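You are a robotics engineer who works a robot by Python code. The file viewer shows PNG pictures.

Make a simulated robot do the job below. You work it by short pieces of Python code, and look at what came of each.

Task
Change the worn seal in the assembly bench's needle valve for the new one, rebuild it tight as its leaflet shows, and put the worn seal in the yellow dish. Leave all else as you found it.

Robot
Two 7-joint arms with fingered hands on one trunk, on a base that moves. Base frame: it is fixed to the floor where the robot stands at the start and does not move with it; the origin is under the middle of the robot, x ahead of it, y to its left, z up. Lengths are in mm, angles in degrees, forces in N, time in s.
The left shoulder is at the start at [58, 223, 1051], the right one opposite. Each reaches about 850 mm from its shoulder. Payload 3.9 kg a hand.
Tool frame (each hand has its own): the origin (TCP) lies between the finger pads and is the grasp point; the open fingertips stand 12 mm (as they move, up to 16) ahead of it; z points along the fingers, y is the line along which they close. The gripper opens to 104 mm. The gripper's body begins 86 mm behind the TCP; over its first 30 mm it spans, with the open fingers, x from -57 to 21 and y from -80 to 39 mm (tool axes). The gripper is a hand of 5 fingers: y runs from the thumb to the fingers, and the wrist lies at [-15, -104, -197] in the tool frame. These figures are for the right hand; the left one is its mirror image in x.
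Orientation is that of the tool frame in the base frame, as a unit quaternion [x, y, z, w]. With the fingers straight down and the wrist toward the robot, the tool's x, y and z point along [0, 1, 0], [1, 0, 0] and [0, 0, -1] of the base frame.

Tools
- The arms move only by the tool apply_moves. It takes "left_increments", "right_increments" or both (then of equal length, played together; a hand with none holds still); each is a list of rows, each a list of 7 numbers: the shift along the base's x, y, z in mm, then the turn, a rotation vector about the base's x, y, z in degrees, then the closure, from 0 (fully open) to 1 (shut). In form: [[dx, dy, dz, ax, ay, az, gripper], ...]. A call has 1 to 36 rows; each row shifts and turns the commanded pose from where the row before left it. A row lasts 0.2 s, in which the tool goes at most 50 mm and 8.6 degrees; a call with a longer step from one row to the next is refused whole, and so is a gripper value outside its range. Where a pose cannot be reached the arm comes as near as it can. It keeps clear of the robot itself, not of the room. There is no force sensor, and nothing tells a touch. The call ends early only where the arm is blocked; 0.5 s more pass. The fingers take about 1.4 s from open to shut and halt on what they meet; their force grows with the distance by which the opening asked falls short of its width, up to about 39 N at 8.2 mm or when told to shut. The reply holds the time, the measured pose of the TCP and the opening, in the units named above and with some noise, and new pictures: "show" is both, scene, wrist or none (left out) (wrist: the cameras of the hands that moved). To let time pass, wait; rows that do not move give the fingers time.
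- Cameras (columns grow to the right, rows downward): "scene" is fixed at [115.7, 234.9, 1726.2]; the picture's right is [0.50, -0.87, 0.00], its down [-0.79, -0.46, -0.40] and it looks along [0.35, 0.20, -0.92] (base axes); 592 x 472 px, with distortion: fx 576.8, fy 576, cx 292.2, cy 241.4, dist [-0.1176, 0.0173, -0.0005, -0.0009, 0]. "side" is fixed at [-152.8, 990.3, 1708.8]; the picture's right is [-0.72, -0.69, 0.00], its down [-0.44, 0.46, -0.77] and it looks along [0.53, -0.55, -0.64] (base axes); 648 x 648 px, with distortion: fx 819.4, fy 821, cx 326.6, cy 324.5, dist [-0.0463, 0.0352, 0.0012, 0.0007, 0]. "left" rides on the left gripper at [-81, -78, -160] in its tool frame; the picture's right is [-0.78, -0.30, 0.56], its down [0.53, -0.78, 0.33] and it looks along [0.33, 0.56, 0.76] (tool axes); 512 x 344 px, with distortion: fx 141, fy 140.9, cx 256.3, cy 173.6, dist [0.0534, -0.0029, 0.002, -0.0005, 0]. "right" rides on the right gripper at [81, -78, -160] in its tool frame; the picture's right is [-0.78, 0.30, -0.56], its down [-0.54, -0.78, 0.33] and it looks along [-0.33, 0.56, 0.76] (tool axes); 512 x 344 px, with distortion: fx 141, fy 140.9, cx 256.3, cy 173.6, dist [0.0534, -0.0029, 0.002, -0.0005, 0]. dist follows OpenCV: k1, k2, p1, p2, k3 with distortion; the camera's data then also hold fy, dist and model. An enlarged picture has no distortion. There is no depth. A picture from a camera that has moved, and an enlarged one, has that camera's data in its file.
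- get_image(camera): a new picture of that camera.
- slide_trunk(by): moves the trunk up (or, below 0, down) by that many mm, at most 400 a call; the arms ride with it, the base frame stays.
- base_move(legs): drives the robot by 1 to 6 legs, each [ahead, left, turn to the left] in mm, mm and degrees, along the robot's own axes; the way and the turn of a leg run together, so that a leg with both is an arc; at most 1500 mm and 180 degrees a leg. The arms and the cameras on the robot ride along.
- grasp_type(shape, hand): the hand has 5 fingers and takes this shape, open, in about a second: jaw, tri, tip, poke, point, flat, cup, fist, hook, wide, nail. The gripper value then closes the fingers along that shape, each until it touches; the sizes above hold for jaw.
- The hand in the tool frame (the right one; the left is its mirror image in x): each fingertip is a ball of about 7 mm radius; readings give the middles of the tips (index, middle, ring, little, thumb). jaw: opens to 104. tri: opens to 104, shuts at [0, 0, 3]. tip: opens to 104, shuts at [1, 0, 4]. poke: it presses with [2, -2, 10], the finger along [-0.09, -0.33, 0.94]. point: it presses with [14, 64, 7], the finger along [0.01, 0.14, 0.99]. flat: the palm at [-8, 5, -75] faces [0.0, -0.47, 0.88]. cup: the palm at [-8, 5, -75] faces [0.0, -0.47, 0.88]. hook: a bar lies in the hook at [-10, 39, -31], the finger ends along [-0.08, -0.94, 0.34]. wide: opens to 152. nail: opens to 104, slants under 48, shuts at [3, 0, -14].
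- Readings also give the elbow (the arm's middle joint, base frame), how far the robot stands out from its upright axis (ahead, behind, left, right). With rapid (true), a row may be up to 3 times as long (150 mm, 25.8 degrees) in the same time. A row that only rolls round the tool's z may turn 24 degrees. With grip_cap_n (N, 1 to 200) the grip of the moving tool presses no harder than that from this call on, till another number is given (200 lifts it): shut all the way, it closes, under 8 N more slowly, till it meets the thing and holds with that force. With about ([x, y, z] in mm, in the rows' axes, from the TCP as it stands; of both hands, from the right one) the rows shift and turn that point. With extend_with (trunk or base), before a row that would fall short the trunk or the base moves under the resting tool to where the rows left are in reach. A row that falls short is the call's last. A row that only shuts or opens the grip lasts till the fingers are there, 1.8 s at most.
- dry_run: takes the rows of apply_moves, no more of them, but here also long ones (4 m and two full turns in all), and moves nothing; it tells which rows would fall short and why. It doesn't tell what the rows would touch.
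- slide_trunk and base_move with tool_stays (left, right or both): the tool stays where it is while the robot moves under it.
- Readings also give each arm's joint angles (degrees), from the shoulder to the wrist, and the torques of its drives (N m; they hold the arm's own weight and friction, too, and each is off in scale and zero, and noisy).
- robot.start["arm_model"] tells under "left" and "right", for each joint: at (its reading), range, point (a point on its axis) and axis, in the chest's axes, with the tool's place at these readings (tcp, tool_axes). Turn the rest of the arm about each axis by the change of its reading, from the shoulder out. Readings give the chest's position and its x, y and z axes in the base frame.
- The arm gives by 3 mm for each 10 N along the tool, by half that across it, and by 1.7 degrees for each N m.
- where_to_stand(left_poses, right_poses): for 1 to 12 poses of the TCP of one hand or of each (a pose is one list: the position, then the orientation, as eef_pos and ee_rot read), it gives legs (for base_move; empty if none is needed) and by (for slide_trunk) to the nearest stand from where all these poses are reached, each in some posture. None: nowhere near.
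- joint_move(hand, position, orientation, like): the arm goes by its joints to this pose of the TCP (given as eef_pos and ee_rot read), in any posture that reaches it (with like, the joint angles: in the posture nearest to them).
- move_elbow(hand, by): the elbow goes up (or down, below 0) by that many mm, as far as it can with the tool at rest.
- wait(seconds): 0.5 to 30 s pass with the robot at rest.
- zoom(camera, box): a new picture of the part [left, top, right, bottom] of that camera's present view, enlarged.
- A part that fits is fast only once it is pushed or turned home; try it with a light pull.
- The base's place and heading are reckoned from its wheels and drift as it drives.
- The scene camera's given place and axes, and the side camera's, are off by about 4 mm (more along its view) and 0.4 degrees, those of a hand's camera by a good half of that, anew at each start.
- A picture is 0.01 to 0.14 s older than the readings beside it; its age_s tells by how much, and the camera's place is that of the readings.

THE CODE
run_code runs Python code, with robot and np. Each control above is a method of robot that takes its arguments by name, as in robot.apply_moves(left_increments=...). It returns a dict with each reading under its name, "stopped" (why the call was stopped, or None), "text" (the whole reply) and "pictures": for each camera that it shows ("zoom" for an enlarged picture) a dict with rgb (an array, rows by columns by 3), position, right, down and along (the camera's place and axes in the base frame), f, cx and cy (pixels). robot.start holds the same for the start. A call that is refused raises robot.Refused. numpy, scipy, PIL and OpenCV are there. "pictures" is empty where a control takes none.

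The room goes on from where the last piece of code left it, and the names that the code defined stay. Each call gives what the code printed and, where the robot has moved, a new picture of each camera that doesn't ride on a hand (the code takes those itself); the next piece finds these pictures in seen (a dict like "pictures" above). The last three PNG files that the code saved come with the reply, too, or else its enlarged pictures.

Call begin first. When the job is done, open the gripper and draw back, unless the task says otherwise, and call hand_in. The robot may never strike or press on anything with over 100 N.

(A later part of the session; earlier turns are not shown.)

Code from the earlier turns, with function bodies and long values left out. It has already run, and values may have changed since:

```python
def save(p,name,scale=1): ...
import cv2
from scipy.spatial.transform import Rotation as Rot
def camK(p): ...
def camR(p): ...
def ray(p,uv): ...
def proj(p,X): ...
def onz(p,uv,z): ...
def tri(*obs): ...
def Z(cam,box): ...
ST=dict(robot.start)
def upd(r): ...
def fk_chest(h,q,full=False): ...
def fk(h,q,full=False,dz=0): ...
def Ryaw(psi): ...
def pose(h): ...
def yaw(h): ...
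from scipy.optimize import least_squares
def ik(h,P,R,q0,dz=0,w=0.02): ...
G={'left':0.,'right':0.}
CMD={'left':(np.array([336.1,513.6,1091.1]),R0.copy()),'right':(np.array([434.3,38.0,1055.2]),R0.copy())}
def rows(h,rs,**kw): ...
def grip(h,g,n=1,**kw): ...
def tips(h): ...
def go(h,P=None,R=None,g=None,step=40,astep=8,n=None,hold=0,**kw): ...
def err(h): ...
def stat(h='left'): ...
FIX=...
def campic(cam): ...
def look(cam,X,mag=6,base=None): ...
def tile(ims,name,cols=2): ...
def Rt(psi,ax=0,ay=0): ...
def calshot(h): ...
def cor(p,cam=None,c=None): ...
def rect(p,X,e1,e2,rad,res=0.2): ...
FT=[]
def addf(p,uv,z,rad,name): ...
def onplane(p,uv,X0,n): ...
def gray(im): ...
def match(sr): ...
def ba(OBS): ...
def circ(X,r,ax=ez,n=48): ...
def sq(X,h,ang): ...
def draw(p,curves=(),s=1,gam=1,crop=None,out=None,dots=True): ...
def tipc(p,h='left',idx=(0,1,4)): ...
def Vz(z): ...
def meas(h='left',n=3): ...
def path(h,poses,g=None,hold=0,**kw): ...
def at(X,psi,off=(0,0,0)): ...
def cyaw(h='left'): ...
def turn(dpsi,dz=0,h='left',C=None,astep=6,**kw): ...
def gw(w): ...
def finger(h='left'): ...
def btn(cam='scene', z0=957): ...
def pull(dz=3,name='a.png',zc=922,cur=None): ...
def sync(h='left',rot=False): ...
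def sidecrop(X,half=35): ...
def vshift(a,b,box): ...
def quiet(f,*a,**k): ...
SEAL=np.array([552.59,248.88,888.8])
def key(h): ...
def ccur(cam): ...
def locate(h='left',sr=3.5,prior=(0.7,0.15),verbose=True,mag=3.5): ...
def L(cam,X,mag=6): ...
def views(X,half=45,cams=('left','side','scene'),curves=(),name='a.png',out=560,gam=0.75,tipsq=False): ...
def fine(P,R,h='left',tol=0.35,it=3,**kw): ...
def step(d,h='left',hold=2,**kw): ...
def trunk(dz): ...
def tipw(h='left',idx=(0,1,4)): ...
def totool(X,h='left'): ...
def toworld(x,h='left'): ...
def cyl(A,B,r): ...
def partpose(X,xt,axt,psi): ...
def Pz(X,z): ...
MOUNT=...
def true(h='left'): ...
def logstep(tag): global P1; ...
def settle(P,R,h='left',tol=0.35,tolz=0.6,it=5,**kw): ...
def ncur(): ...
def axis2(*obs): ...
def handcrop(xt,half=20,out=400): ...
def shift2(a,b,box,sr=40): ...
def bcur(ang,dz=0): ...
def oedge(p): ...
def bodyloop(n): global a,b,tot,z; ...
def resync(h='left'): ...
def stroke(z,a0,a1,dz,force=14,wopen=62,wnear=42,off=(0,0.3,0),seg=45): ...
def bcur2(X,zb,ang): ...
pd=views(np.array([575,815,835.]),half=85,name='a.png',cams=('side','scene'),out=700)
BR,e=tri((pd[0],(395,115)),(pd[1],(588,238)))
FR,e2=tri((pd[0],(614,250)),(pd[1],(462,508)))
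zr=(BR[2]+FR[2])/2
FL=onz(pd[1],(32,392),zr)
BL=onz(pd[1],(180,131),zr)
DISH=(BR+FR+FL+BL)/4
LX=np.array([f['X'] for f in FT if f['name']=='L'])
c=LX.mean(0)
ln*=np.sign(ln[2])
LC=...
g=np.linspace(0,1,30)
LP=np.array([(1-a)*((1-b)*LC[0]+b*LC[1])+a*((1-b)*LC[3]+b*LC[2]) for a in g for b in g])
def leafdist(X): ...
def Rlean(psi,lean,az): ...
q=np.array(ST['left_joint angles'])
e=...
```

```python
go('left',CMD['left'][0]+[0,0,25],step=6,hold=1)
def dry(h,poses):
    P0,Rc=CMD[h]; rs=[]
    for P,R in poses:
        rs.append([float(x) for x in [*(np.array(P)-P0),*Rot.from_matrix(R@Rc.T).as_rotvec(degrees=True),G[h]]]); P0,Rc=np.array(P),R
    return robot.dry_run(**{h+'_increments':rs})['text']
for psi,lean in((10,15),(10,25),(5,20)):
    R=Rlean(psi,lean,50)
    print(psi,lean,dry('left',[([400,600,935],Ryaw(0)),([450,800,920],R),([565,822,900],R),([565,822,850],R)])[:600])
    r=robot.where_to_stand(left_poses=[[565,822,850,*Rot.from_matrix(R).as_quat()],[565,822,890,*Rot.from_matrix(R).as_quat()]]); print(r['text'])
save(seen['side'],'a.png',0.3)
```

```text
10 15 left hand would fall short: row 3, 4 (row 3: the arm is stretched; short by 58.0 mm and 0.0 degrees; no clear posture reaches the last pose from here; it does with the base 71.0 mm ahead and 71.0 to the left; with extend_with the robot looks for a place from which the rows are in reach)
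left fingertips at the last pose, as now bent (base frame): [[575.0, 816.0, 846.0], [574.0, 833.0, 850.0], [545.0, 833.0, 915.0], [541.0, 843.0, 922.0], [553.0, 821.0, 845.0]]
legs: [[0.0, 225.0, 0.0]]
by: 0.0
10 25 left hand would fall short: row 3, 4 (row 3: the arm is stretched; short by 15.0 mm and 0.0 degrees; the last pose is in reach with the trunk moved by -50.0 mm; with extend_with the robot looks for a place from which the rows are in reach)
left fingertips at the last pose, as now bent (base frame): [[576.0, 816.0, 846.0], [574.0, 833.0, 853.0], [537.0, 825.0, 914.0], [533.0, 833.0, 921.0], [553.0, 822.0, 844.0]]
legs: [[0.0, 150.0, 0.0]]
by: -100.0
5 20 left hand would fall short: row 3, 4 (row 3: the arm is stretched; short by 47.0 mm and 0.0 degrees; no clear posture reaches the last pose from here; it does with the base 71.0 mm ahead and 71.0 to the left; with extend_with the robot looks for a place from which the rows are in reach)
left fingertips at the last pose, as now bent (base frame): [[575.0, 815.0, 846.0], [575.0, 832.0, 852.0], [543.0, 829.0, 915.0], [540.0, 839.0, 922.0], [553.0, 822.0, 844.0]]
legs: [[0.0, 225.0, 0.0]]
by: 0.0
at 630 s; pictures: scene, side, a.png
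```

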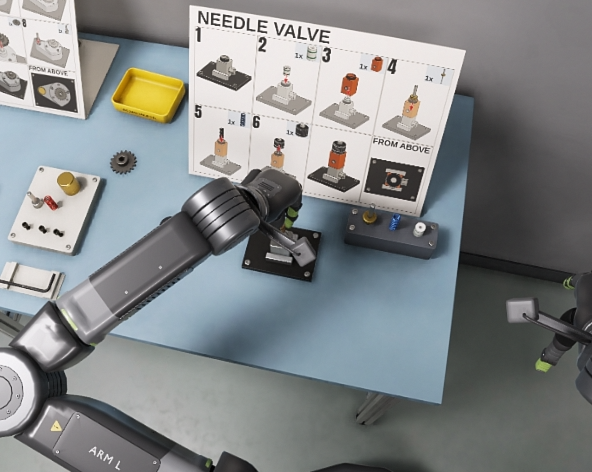

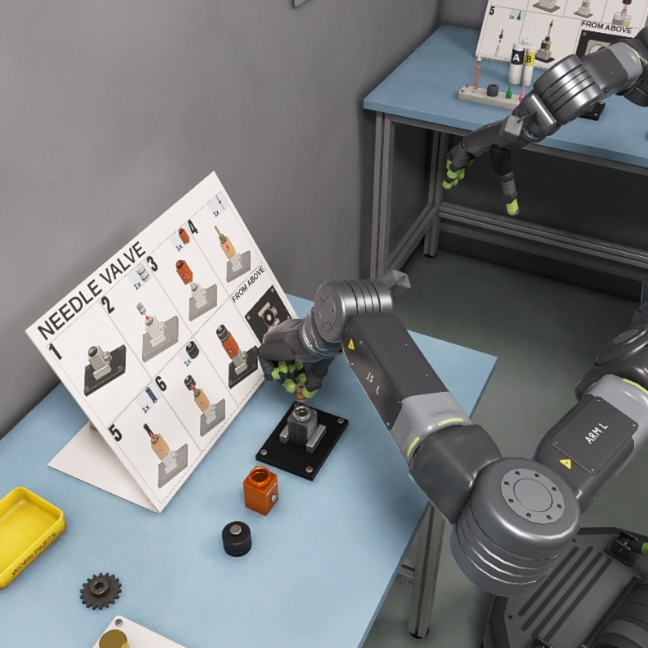

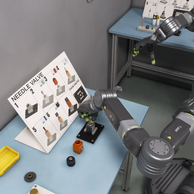

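```python
go('left',[410,500,960],0,step=15,hold=1)
r=upd(robot.slide_trunk(by=-80.,tool_stays='left')); print(r['stopped'],ST['chest position'],ST['chest axes'],ST['right_eef_pos'],ST['left_elbow']); stat(); finger()
CMD['right']=pose('right')
q=np.array(ST['left_joint angles']); res=[]
for psi in (0,10,20,30):
  for lean in (10,15,20,25):
    for az in (30,55,80):
      X=np.array([567,818,858.]); R=Rlean(psi,lean,az)
      q2,e=ik('left',X+[0,0,30],R,q); pts=fk('left',q2,True)[2]
      if e<0.5: print(psi,lean,az,q2.round(0),'cam',round(min(leafdist(X+[0,0,dz]+R@MOUNT['left'][0]) for dz in(0,30))),(X+R@MOUNT['left'][0]).round(0),'thumb z',(X+R@[0,-35,-25])[2].round(0),'elbow',pts[3].round(0))
save(Z('left',[200,130,310,230]),'a.png')
```

```text
None [57.9, 2.3, 968.7] [[0.953, -0.0006, -0.3029], [-0.0001, 1.0, -0.0022], [0.3029, 0.0021, 0.953]] [433.7, 38.5, 974.9] [21.1, 527.5, 1052.3]
left P [407.7 499.4 961.3] yaw 0.2 err [-2.3 -0.6  1.3] [-0.08  0.08  0.16] w 7.0 q [ 64. 113. -23. 106. 109. -72.   7.]
  tips [[-9.2, 8.6, 3.5], [9.1, 10.1, 4.8], [0.3, -12.8, 2.9]] tq [2.49, 8.35, 6.33, -2.68, -0.24, 0.64, -0.02]
10 25 55 [105.  67. -43.  25.  73. -55. -50.] cam 62 [471. 679. 954.] thumb z 870.0 elbow [236. 520. 967.]
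10 25 80 [115.  62. -54.  18.  64. -57. -49.] cam 47 [494. 669. 958.] thumb z 876.0 elbow [263. 504. 990.]
20 20 55 [109.  66. -47.  24.  67. -55. -36.] cam 51 [493. 677. 969.] thumb z 872.0 elbow [243. 516. 974.]
20 20 80 [117.  60. -56.  15.  61. -56. -37.] cam 37 [512. 669. 970.] thumb z 876.0 elbow [269. 499. 997.]
20 25 30 [ 98.  70. -37.  29.  79. -51. -37.] cam 68 [470. 686. 963.] thumb z 866.0 elbow [219. 527. 952.]
20 25 55 [ 96.  71. -40.  37.  67. -51. -29.] cam 49 [488. 669. 955.] thumb z 869.0 elbow [214. 529. 948.]
20 25 80 [-32. 119.  15.  33. 134. -34. -31.] cam 33 [511. 660. 956.] thumb z 873.0 elbow [ 233.  506. 1051.]
30 15 55 [115.  62. -53.  17.  62. -55. -24.] cam 37 [518. 678. 984.] thumb z 874.0 elbow [261. 505. 991.]
30 20 30 [102.  69. -42.  29.  68. -53. -21.] cam 53 [496. 684. 980.] thumb z 870.0 elbow [228. 523. 960.]
30 20 55 [101.  69. -44.  35.  59. -54. -15.] cam 38 [512. 670. 971.] thumb z 871.0 elbow [227. 524. 956.]
30 20 80 [-34. 122.  13.  30. 135. -36. -17.] cam 23 [531. 662. 969.] thumb z 874.0 elbow [ 245.  499. 1051.]
30 25 30 [ 90.  73. -36.  39.  72. -47. -16.] cam 55 [488. 679. 969.] thumb z 866.0 elbow [201. 533. 941.]
30 25 55 [ 90.  73. -39.  44.  58. -49. -10.] cam 38 [506. 662. 957.] thumb z 867.0 elbow [203. 533. 939.]
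30 25 80 [-26. 121.   7.  40. 121. -28.  -6.] cam 20 [529. 653. 954.] thumb z 871.0 elbow [ 227.  504. 1065.]
at 634 s; pictures: scene, side, a.png
```

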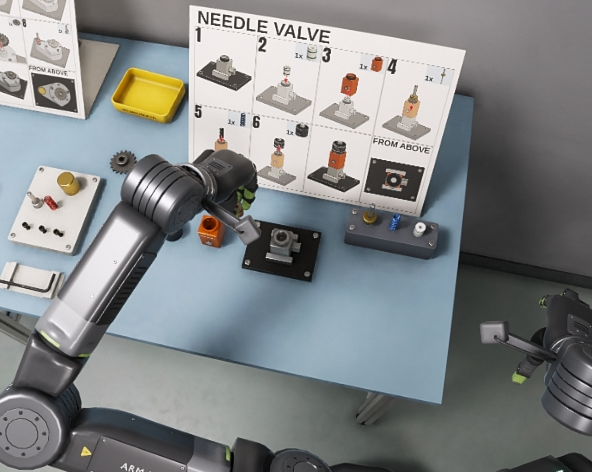

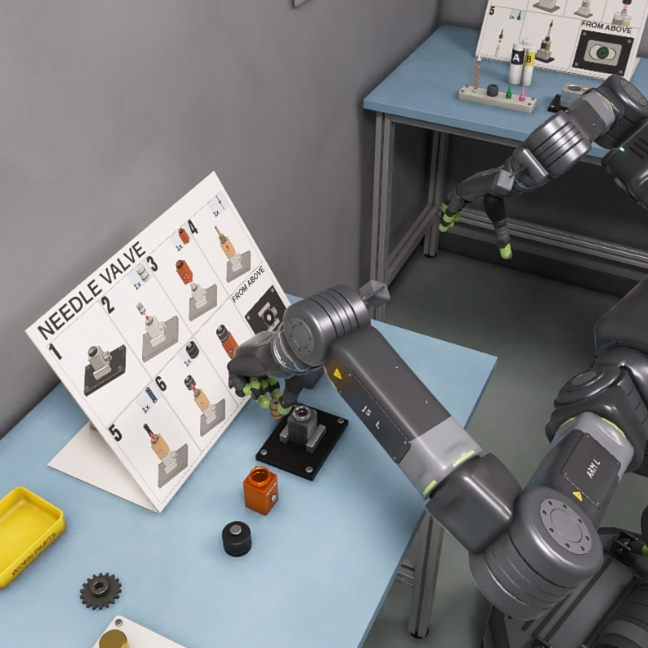

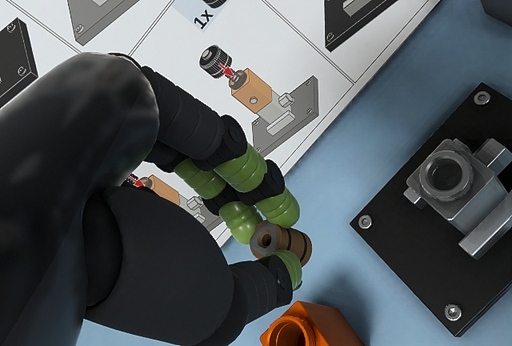

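```python
RD=Rlean(20,25,30)
way=[([400,650,950],Rlean(10,10,30)),([460,800,920],RD),([567,818,890],RD),([567,818,858],RD)]
print(dry('left',way)[:300])
for P,R in way[:3]:
    r=go('left',P,R,step=15,astep=3,hold=1); stat(); print(ST['left_elbow'])
    if r['stopped']: break
finger()
pd=views(np.array([567,818,860.]),half=85,name='a.png',out=560,curves=[np.array([BR,FR,FL,BL,BR])]);
```

```text
every row is in reach
left fingertips at the last pose, as now bent (base frame): [[579.0, 813.0, 858.0], [575.0, 831.0, 859.0], [530.0, 826.0, 916.0], [523.0, 835.0, 921.0], [557.0, 815.0, 850.0]]
left P [400.5 650.2 950.9] yaw 9.7 err [0.5 0.2 0.9] [-0.34  0.11 -0.09] w 7.0 q [ 75. 115. -42.  90. 107. -61.  -8.]
[-5.9, 525.0, 1038.0]
left P [460.  800.3 919.9] yaw 19.3 err [ 0.   0.3 -0.1] [-0.33 -0.01  0.11] w 6.3 q [ 78. 100. -48.  62. 105. -44. -23.]
[68.3, 547.7, 988.4]
left P [568.  816.7 889.5] yaw 19.3 err [ 1.  -1.3 -0.5] [-0.33 -0.01  0.11] w 6.3 q [ 97.  71. -37.  32.  78. -52. -35.]
[213.7, 529.0, 952.6]
  tips [[-9.0, 8.7, 4.8], [9.1, 10.1, 4.8], [0.0, -13.0, 3.3]] tq [9.12, 3.43, 3.04, 4.57, 0.44, 0.92, -0.03]
at 642 s; pictures: scene, side, a.png
```

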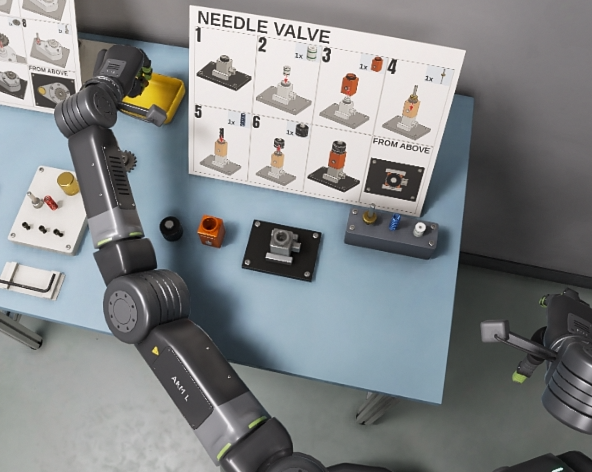

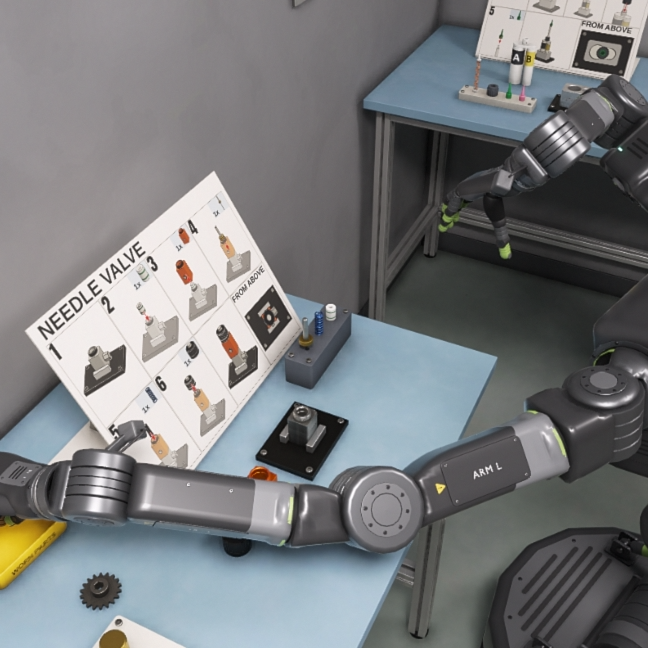

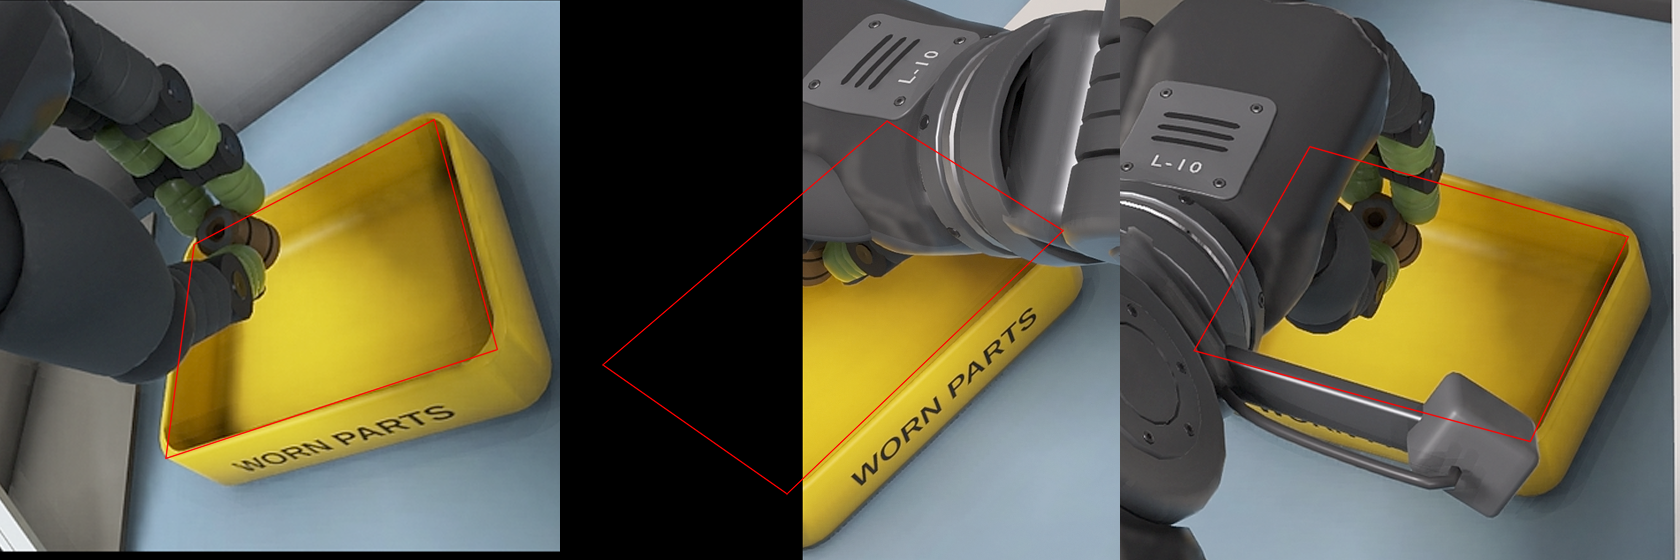

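```python
print(dry('left',[([575,820,870],RD),([576,820,853],RD)])[:200])
r=go('left',[575,820,870],RD,step=8); r=go('left',[576,820,853],RD,step=4,hold=2); stat()
views(np.array([575,820,845.]),half=60,name='b.png',cams=('left','scene'),out=500)
grip('left',gw(21),4); upd(robot.wait(seconds=1))
go('left',[570,818,890],RD,step=8,hold=1)
pd=views(np.array([572,819,835.]),half=75,name='a.png',cams=('left','scene'),out=560);
```

```text
every row is in reach
left fingertips at the last pose, as now bent (base frame): [[589.0, 814.0, 852.0], [585.0, 831.0, 854.0], [540.0, 827.0, 911.0], [533.0, 836.0, 916.0], [566.0, 815.0, 845.0]]
left P [576.3 818.7 853.4] yaw 19.3 err [ 0.3 -1.3  0.4] [-0.33 -0.01  0.11] w 8.5 q [ 91.  70. -34.  29.  81. -48. -38.]
at 649 s; pictures: scene, side, b.png, a.png
```

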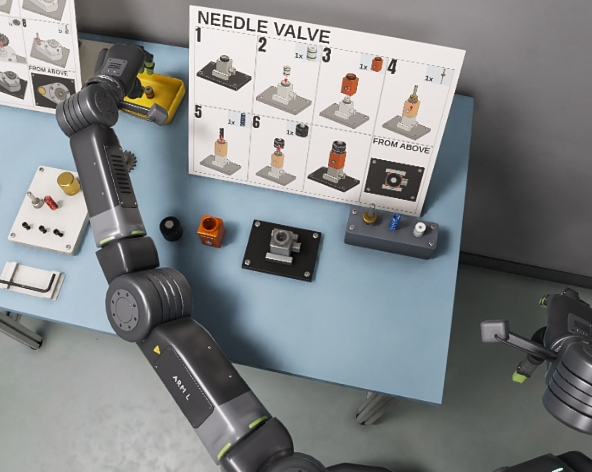

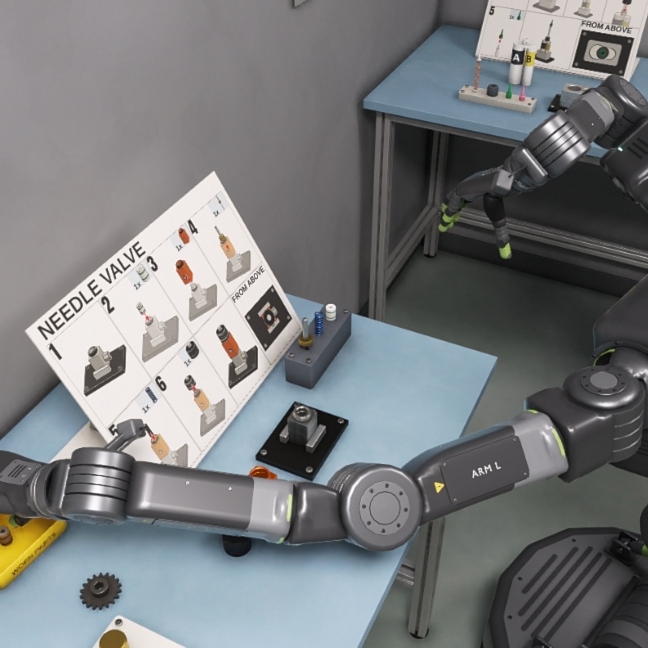

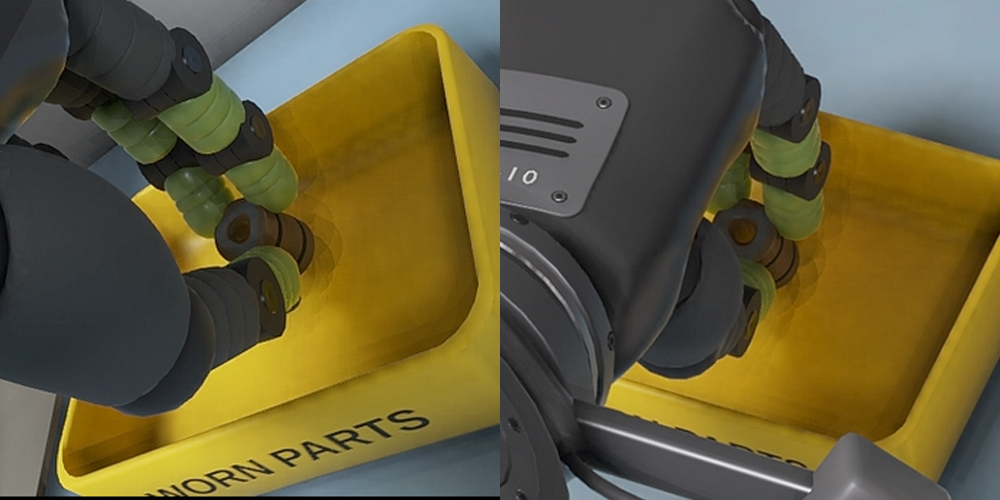

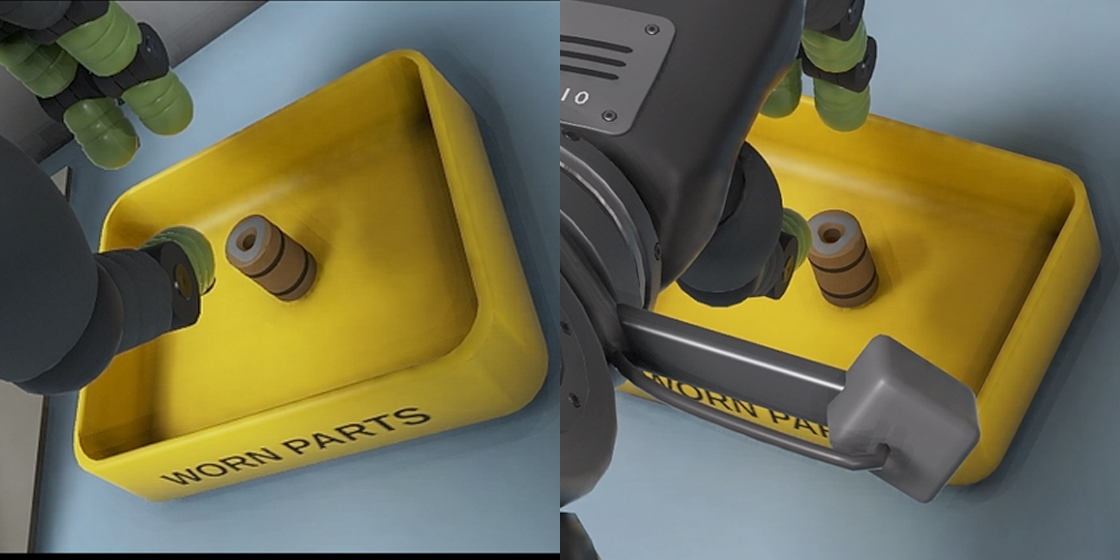

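```python
for P,R in [([460,800,920],RD),([400,650,960],Rlean(10,10,30)),([410,500,980],Ryaw(0))]:
    r=go('left',P,R,step=25,astep=4)
r=upd(robot.slide_trunk(by=80.,tool_stays='left')); print(r['stopped'],ST['chest position'],ST['right_eef_pos'],ST['left_elbow']); CMD['right']=pose('right')
go('left',[460,480,980],0,g=gw(34),hold=2); Pt,Rr=locate(); CMD['left']=(Pt,Rr); go('left',[460,480,980],0,hold=1); locate()
ps=views(Vz(875),half=22,name='a.png',curves=[circ(Vz(878.3),12)],out=560);
ps2=views(Pz(SEAL,880),half=22,name='b.png',curves=[circ(Pz(SEAL,889.2),8),circ(Pz(SEAL,867.3),8)],out=560);
```

```text
None [18.7, 1.5, 1056.5] [434.7, 38.8, 1054.7] [7.8, 535.4, 1133.6]
locate left 28 marks, med 0.09 true [459.7  479.92 980.15] reading [458.6 480.7 981.2] true-cmd [-0.3  -0.08  0.15] [-0.38  0.03  0.01]
locate left 28 marks, med 0.09 true [460.76 479.61 979.69] reading [460.5 478.6 979.9] true-cmd [ 0.76 -0.39 -0.31] [0.23 0.04 0.02]
at 659 s; pictures: scene, side, a.png, b.png
```

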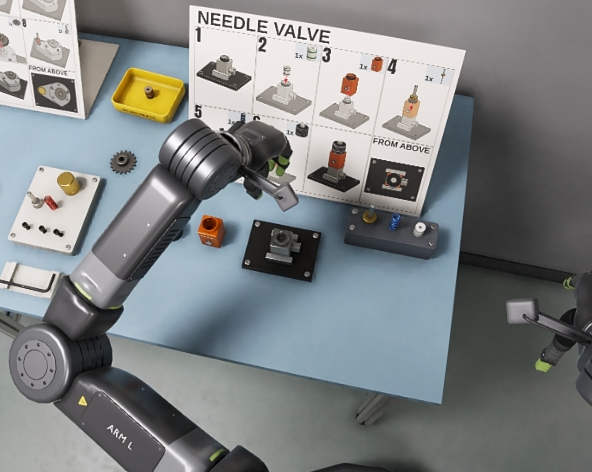

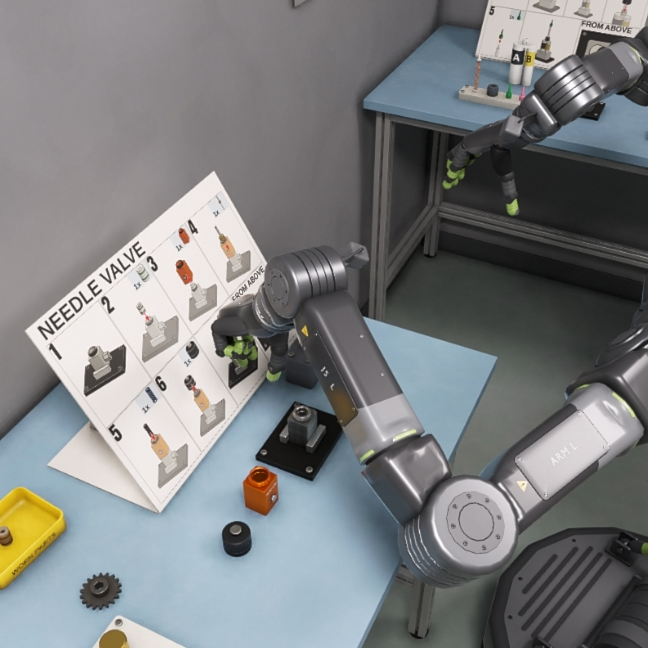

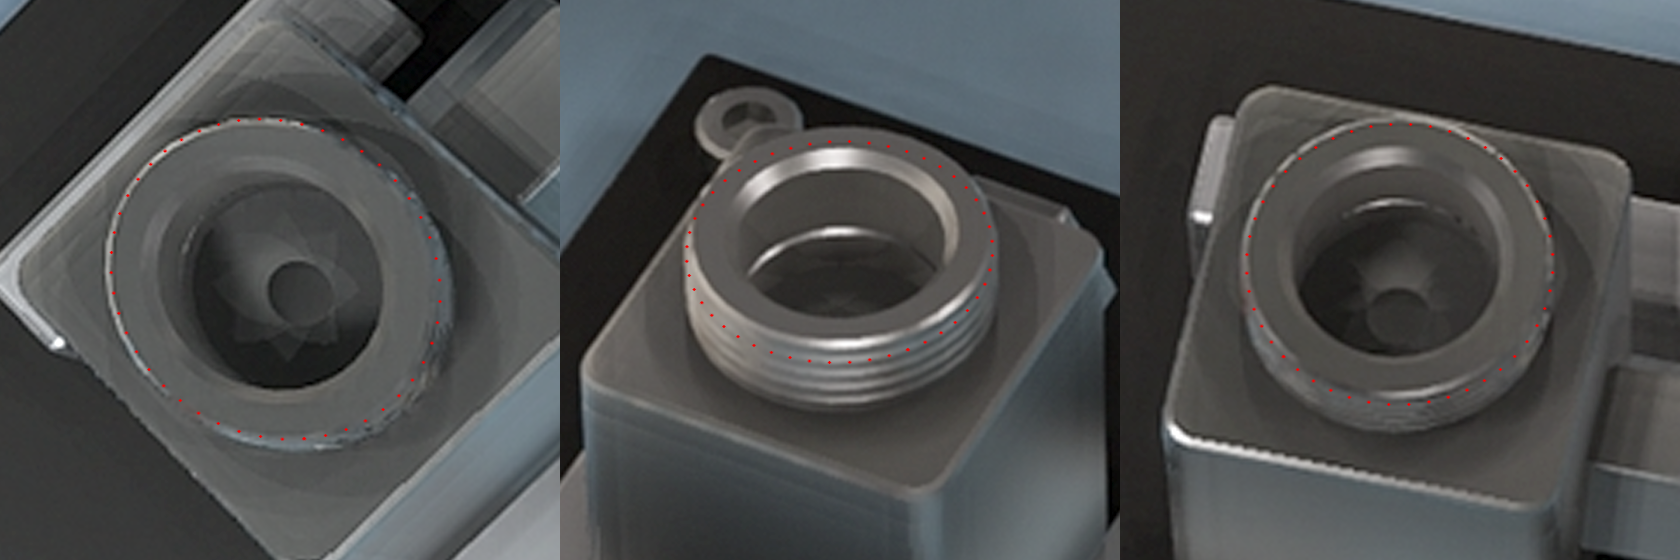

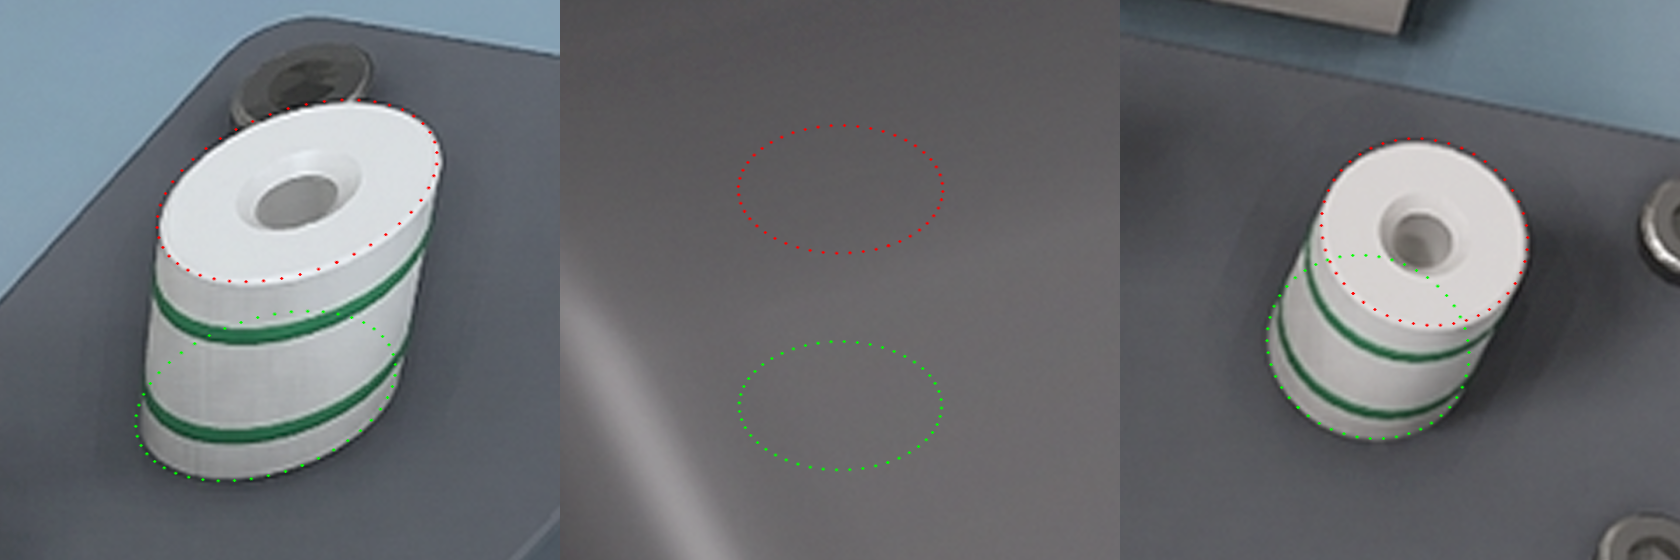

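```python
SEAL=np.array([552.5,248.95,889.2])
go('left',Pz(SEAL,985),0,step=25)
go('left',*at(Pz(SEAL,915),0,(0,0.8,0)),step=12,hold=2); print(resync())
grip('left',gw(30),2)
settle(*at(Pz(SEAL,888.8),0,(0,0.8,0)),step=6,tolz=0.5); finger()
ps=views(Pz(SEAL,885),half=30,name='a.png',cams=('left','side'),curves=[circ(Pz(SEAL,889.2),8),circ(Pz(SEAL,867.3),8)],out=600,tipsq=True);
```

```text
[ 1.8  -0.43 -0.71]
settle tries 4 true [551.9  248.85 888.66] err [ 0.2  -0.1  -0.14] [ 0.15 -0.08 -0.03]
  tips [[-9.6, 21.9, 4.1], [9.2, 22.5, 3.3], [0.9, -23.4, 3.7]] tq [13.12, 3.05, 5.7, 1.7, -0.61, 0.57, -0.09]
at 670 s; pictures: scene, side, a.png
```

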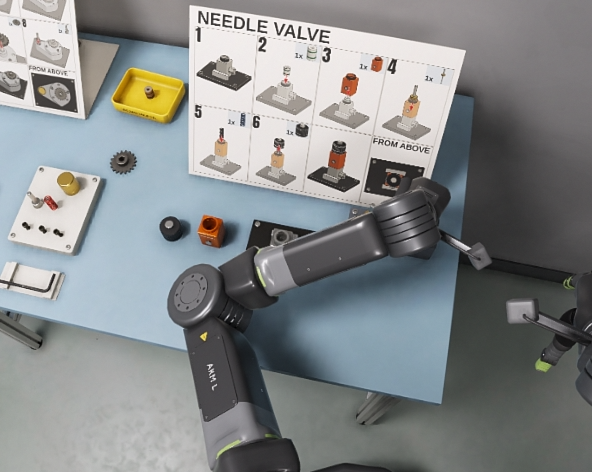

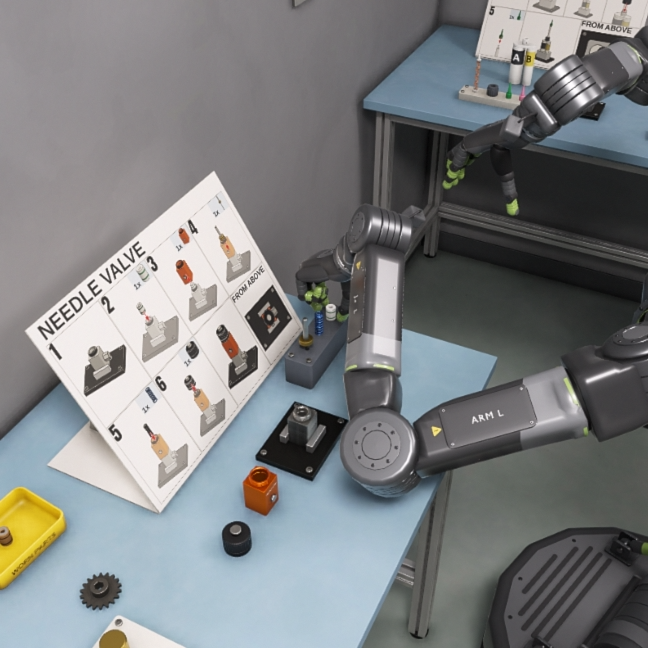

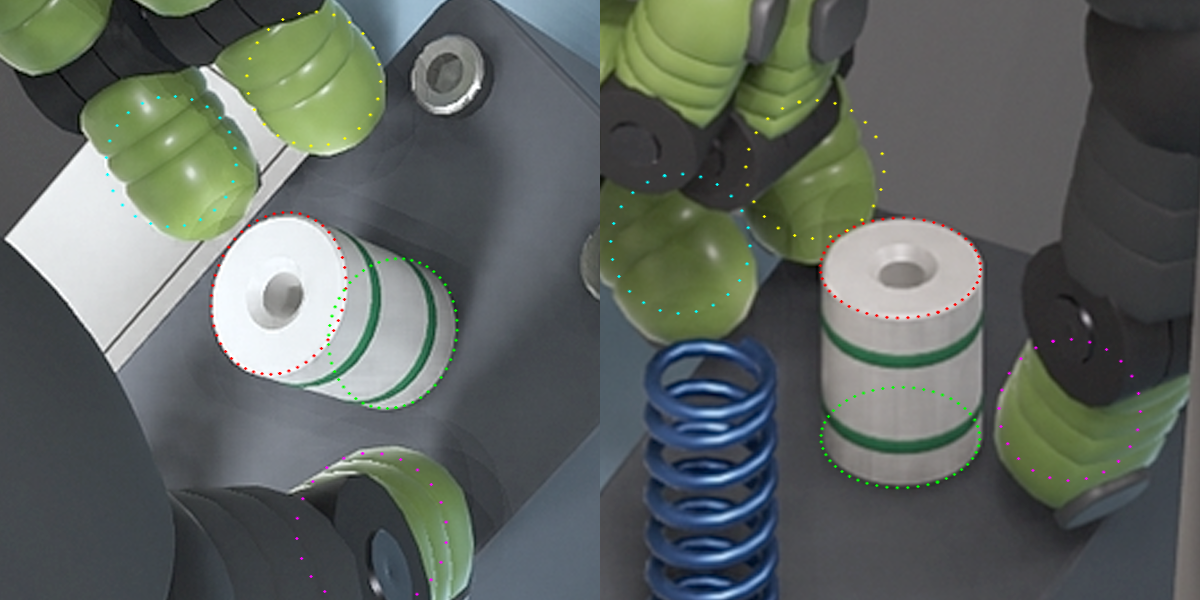

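```python
print(ST['left_elbow'])
grip('left',1,12,grip_cap_n=6); finger(); locate()
ps=views(Pz(SEAL,885),half=24,name='a.png',cams=('left','side'),curves=[circ(Pz(SEAL,889.2),8),circ(Pz(SEAL,867.3),8)],out=560)
go('left',CMD['left'][0]+[0,0,15],step=3,hold=3); finger(); locate()
ps=views(Pz(SEAL,895),half=24,name='b.png',cams=('left','side'),out=720);
```

```text
[260.0, 455.4, 945.3]
  tips [[-8.5, 11.9, 4.4], [8.8, 11.7, 3.2], [0.2, -12.3, 3.0]] tq [13.19, 3.22, 5.6, 1.69, -0.56, 0.54, -0.07]
locate: few marks 2
  tips [[-8.5, 11.9, 4.4], [8.8, 11.7, 3.2], [1.2, -11.3, 3.4]] tq [13.85, 3.44, 5.9, 1.48, -0.58, 0.53, -0.08]
locate left 5 marks, med 0.10 true [551.39 249.14 903.48] reading [549.5 247.9 903.8] true-cmd [-0.31  0.19 -0.32] [ 0.21 -0.07  0.01]
at 675 s; pictures: scene, side, a.png, b.png
```

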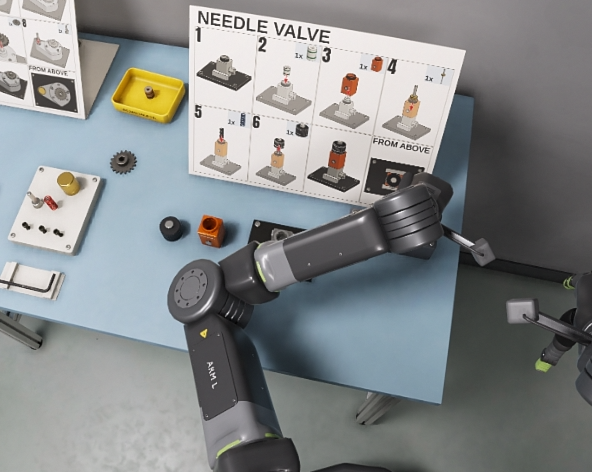

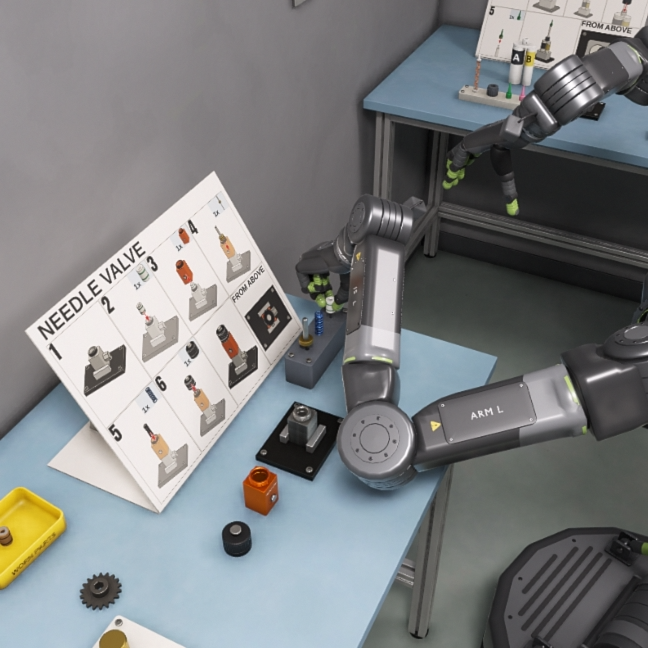

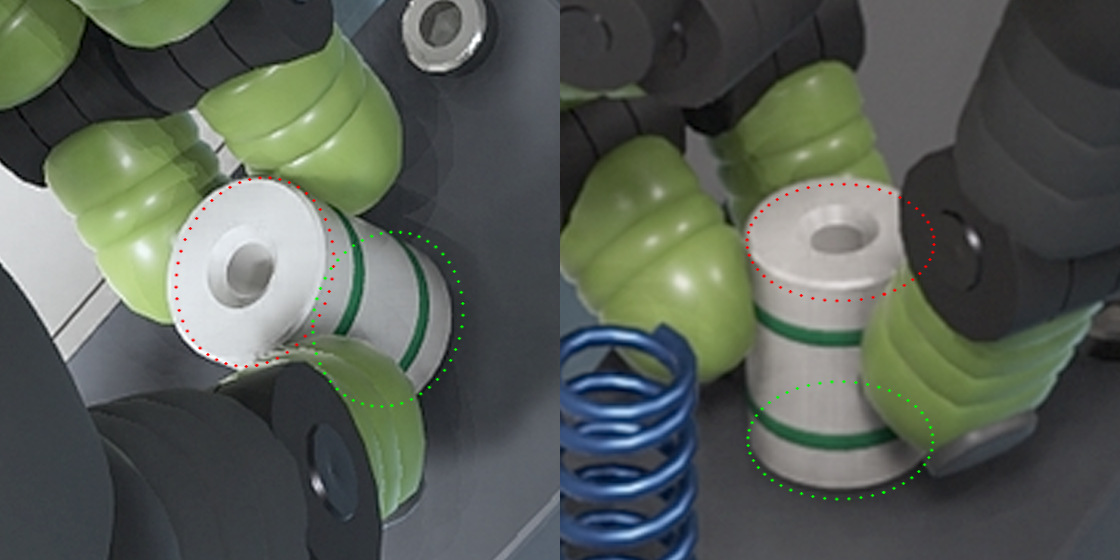

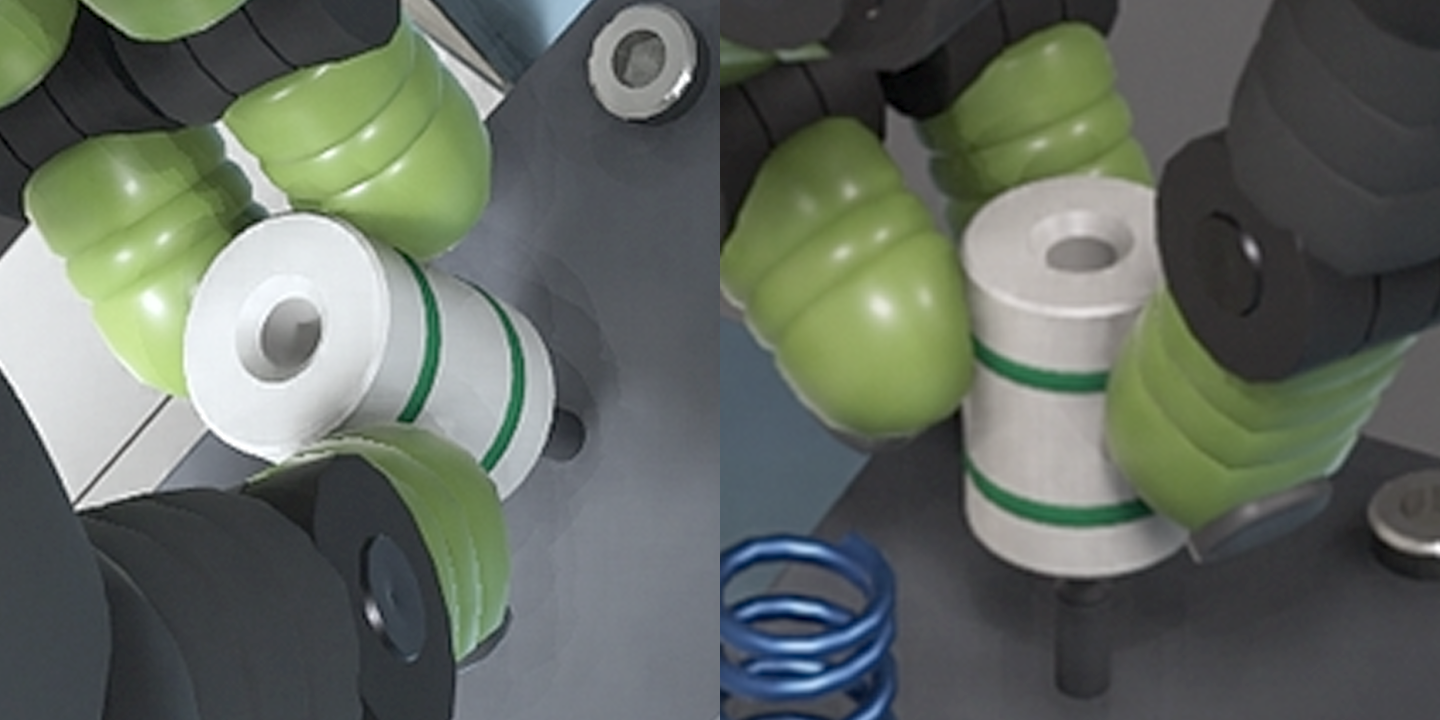

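```python
go('left',CMD['left'][0]+[0,0,75],step=10)
go('left',*at(Vz(975),0,(0,0.8,0)),step=18)
go('left',*at(Vz(915),0,(0,0.8,0)),step=10,hold=3); print(resync()); finger()
def greenpix(p):
    im=cv2.GaussianBlur(p['rgb'],(0,0),1.0).astype(int); r,g,b=im[...,0],im[...,1],im[...,2]
    m=(g-r>28)&(b-r>8)&(g>b+8)
    v,u=np.nonzero(m); return np.c_[u,v].astype(float)
def fitseal(ps,T0,tops):
    pix=[greenpix(p) for p in ps]; pix=[q[::max(1,len(q)//250)] for q in pix]
    t=np.linspace(0,2*np.pi,240)
    from scipy.spatial import cKDTree
    def f(x):
        T=x[:3]; a=np.array([x[3],x[4],-1.]);a/=np.linalg.norm(a); out=[]
        for p,q,tp in zip(ps,pix,tops):
            d=[]
            for s in x[5:7]:
                C=circ(T+a*s,8.05,a,600); C=C[((C-(T+a*s))*(p['position']-C)).sum(1)>-0.15*8*np.linalg.norm(p['position']-T)]
                d.append(cKDTree(proj(p,C)).query(q)[0])
            out.append(np.minimum(*d)/6); out.append((proj(p,T)[0]-tp)*2)
        return np.concatenate(out)
    s=least_squares(f,np.r_[T0,0,0,5.3,16.8],loss='soft_l1',diff_step=None,x_scale=[1,1,1,.05,.05,1,1]); x=s.x
    a=np.array([x[3],x[4],-1.]);a/=np.linalg.norm(a); print('rings',x[5:],[len(q) for q in pix]); return x[:3],x[:3]+22*a
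ps=views(Vz(900),half=26,name='b.png',cams=('left','side'),out=720);
```

```text
[-1.56 -0.39  0.03]
  tips [[-8.5, 11.9, 4.4], [8.8, 11.7, 3.2], [0.6, -12.4, 3.5]] tq [5.08, 8.84, 6.6, -1.52, -0.34, 0.62, -0.08]
at 682 s; pictures: scene, side, b.png
```

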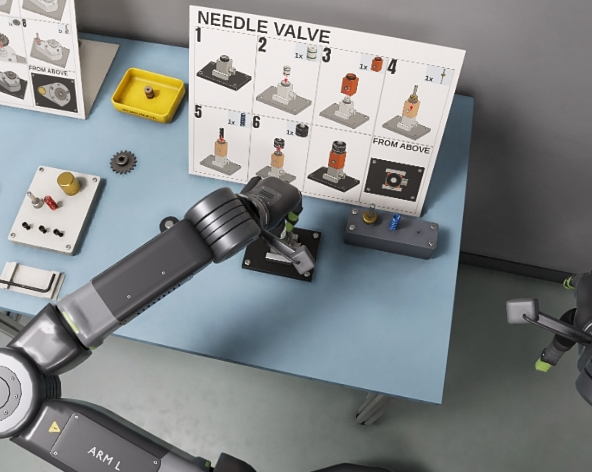

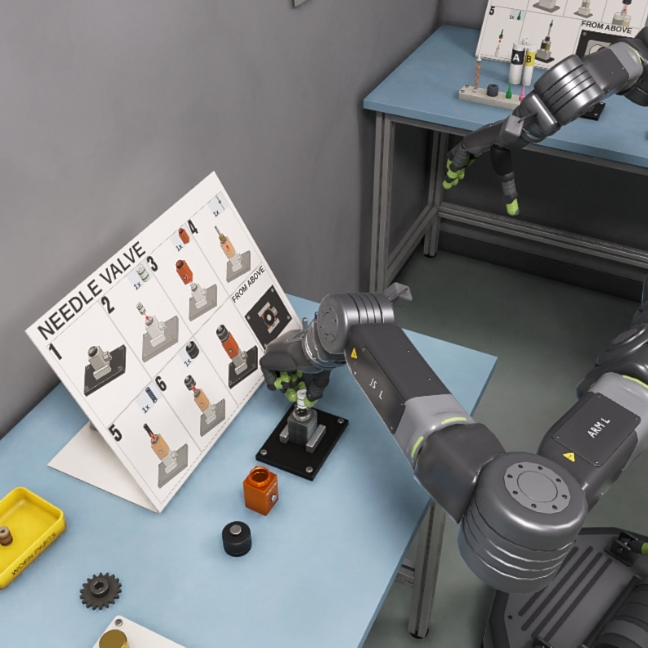

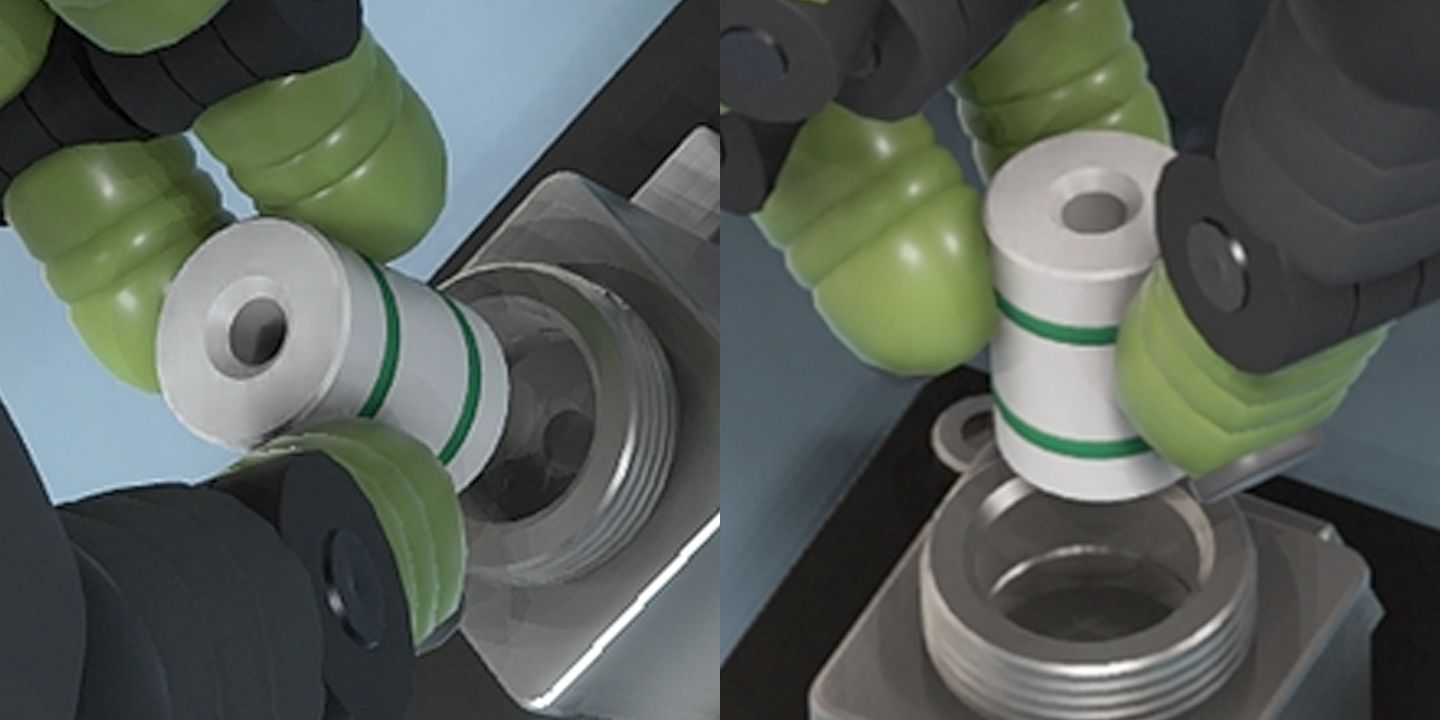

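```python
tops=[np.array([249,328.]),np.array([376,200.])]
T0,e=tri((ps[0],tops[0]),(ps[1],tops[1])); print(T0,e)
T_,B_=fitseal(ps,T0,tops); print(T_,B_); sT,sB=totool(T_),totool(B_); print(sT,sB)
V2=np.array([427.85,436.25,0])
tile([draw(p,cyl(T_,B_,8)+[circ(Pz(V2,879.5),9.3),circ(Pz(V2,879.3),11.8)]) for p in ps],'a.png')
```

```text
[426.67 435.54 916.39] [0.2, 0.2]
rings [ 5.52 16.5 ] [262, 259]
[426.69 435.6  916.25] [425.4  436.12 894.3 ]
[-0.4   0.95 -1.23] [ 0.02 -0.37 20.73]
at 682 s; pictures: a.png
```

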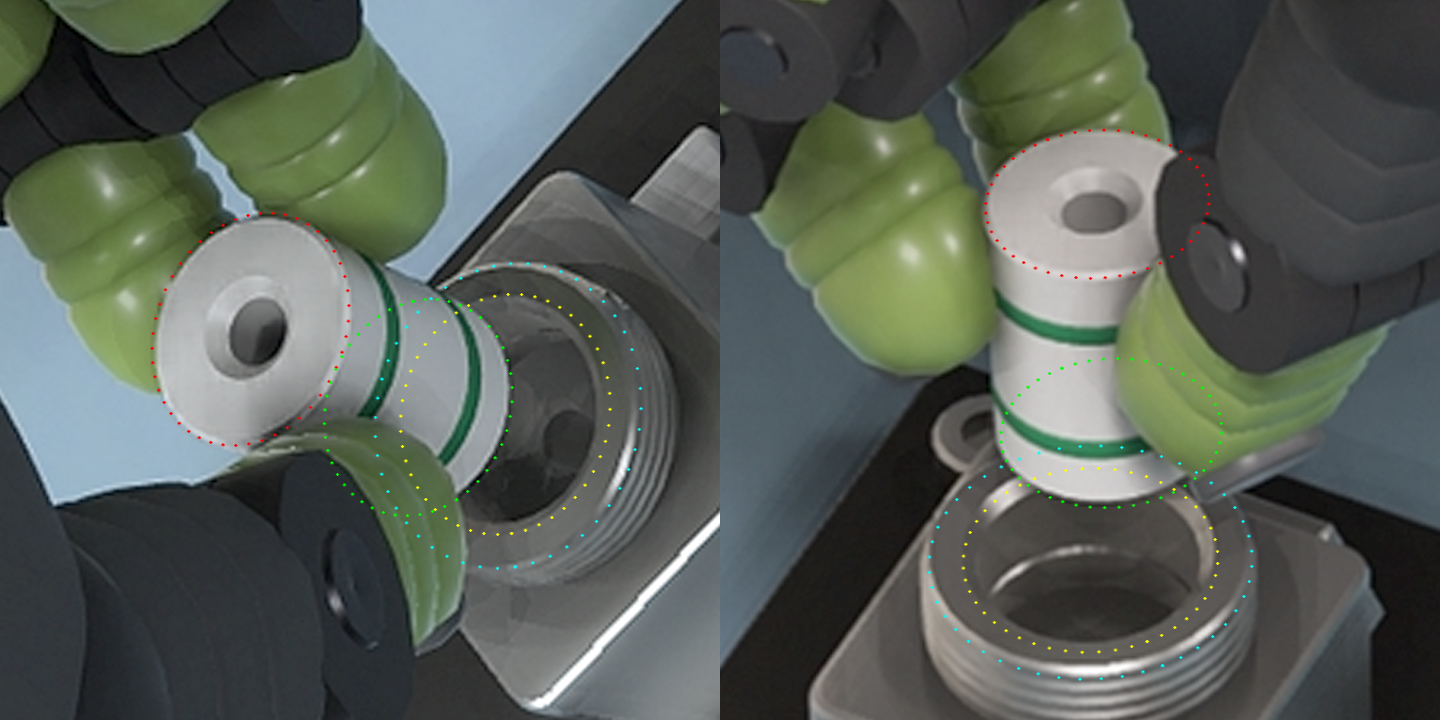

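```python
sB=totool(B_+[0.29,0.28,0])
settle(*partpose(Pz(V2,883.5),sB,sB-sT,0),step=4,tol=0.25); finger()
ps=views(Vz(890),half=22,name='b.png',cams=('left','side'),out=720,curves=[circ(Pz(V2,905.5),8),circ(Pz(V2,883.5),8),circ(Pz(V2,880.2),11.8)]);
```

```text
settle tries 1 true [426.89 436.43 904.22] err [-0.07 -0.18  0.  ] [ 0.05 -0.16  0.03]
  tips [[-8.5, 11.9, 4.4], [8.8, 11.7, 3.2], [0.6, -12.4, 3.5]] tq [4.4, 8.84, 6.32, -1.06, -0.41, 0.75, -0.02]
at 683 s; pictures: scene, side, b.png
```

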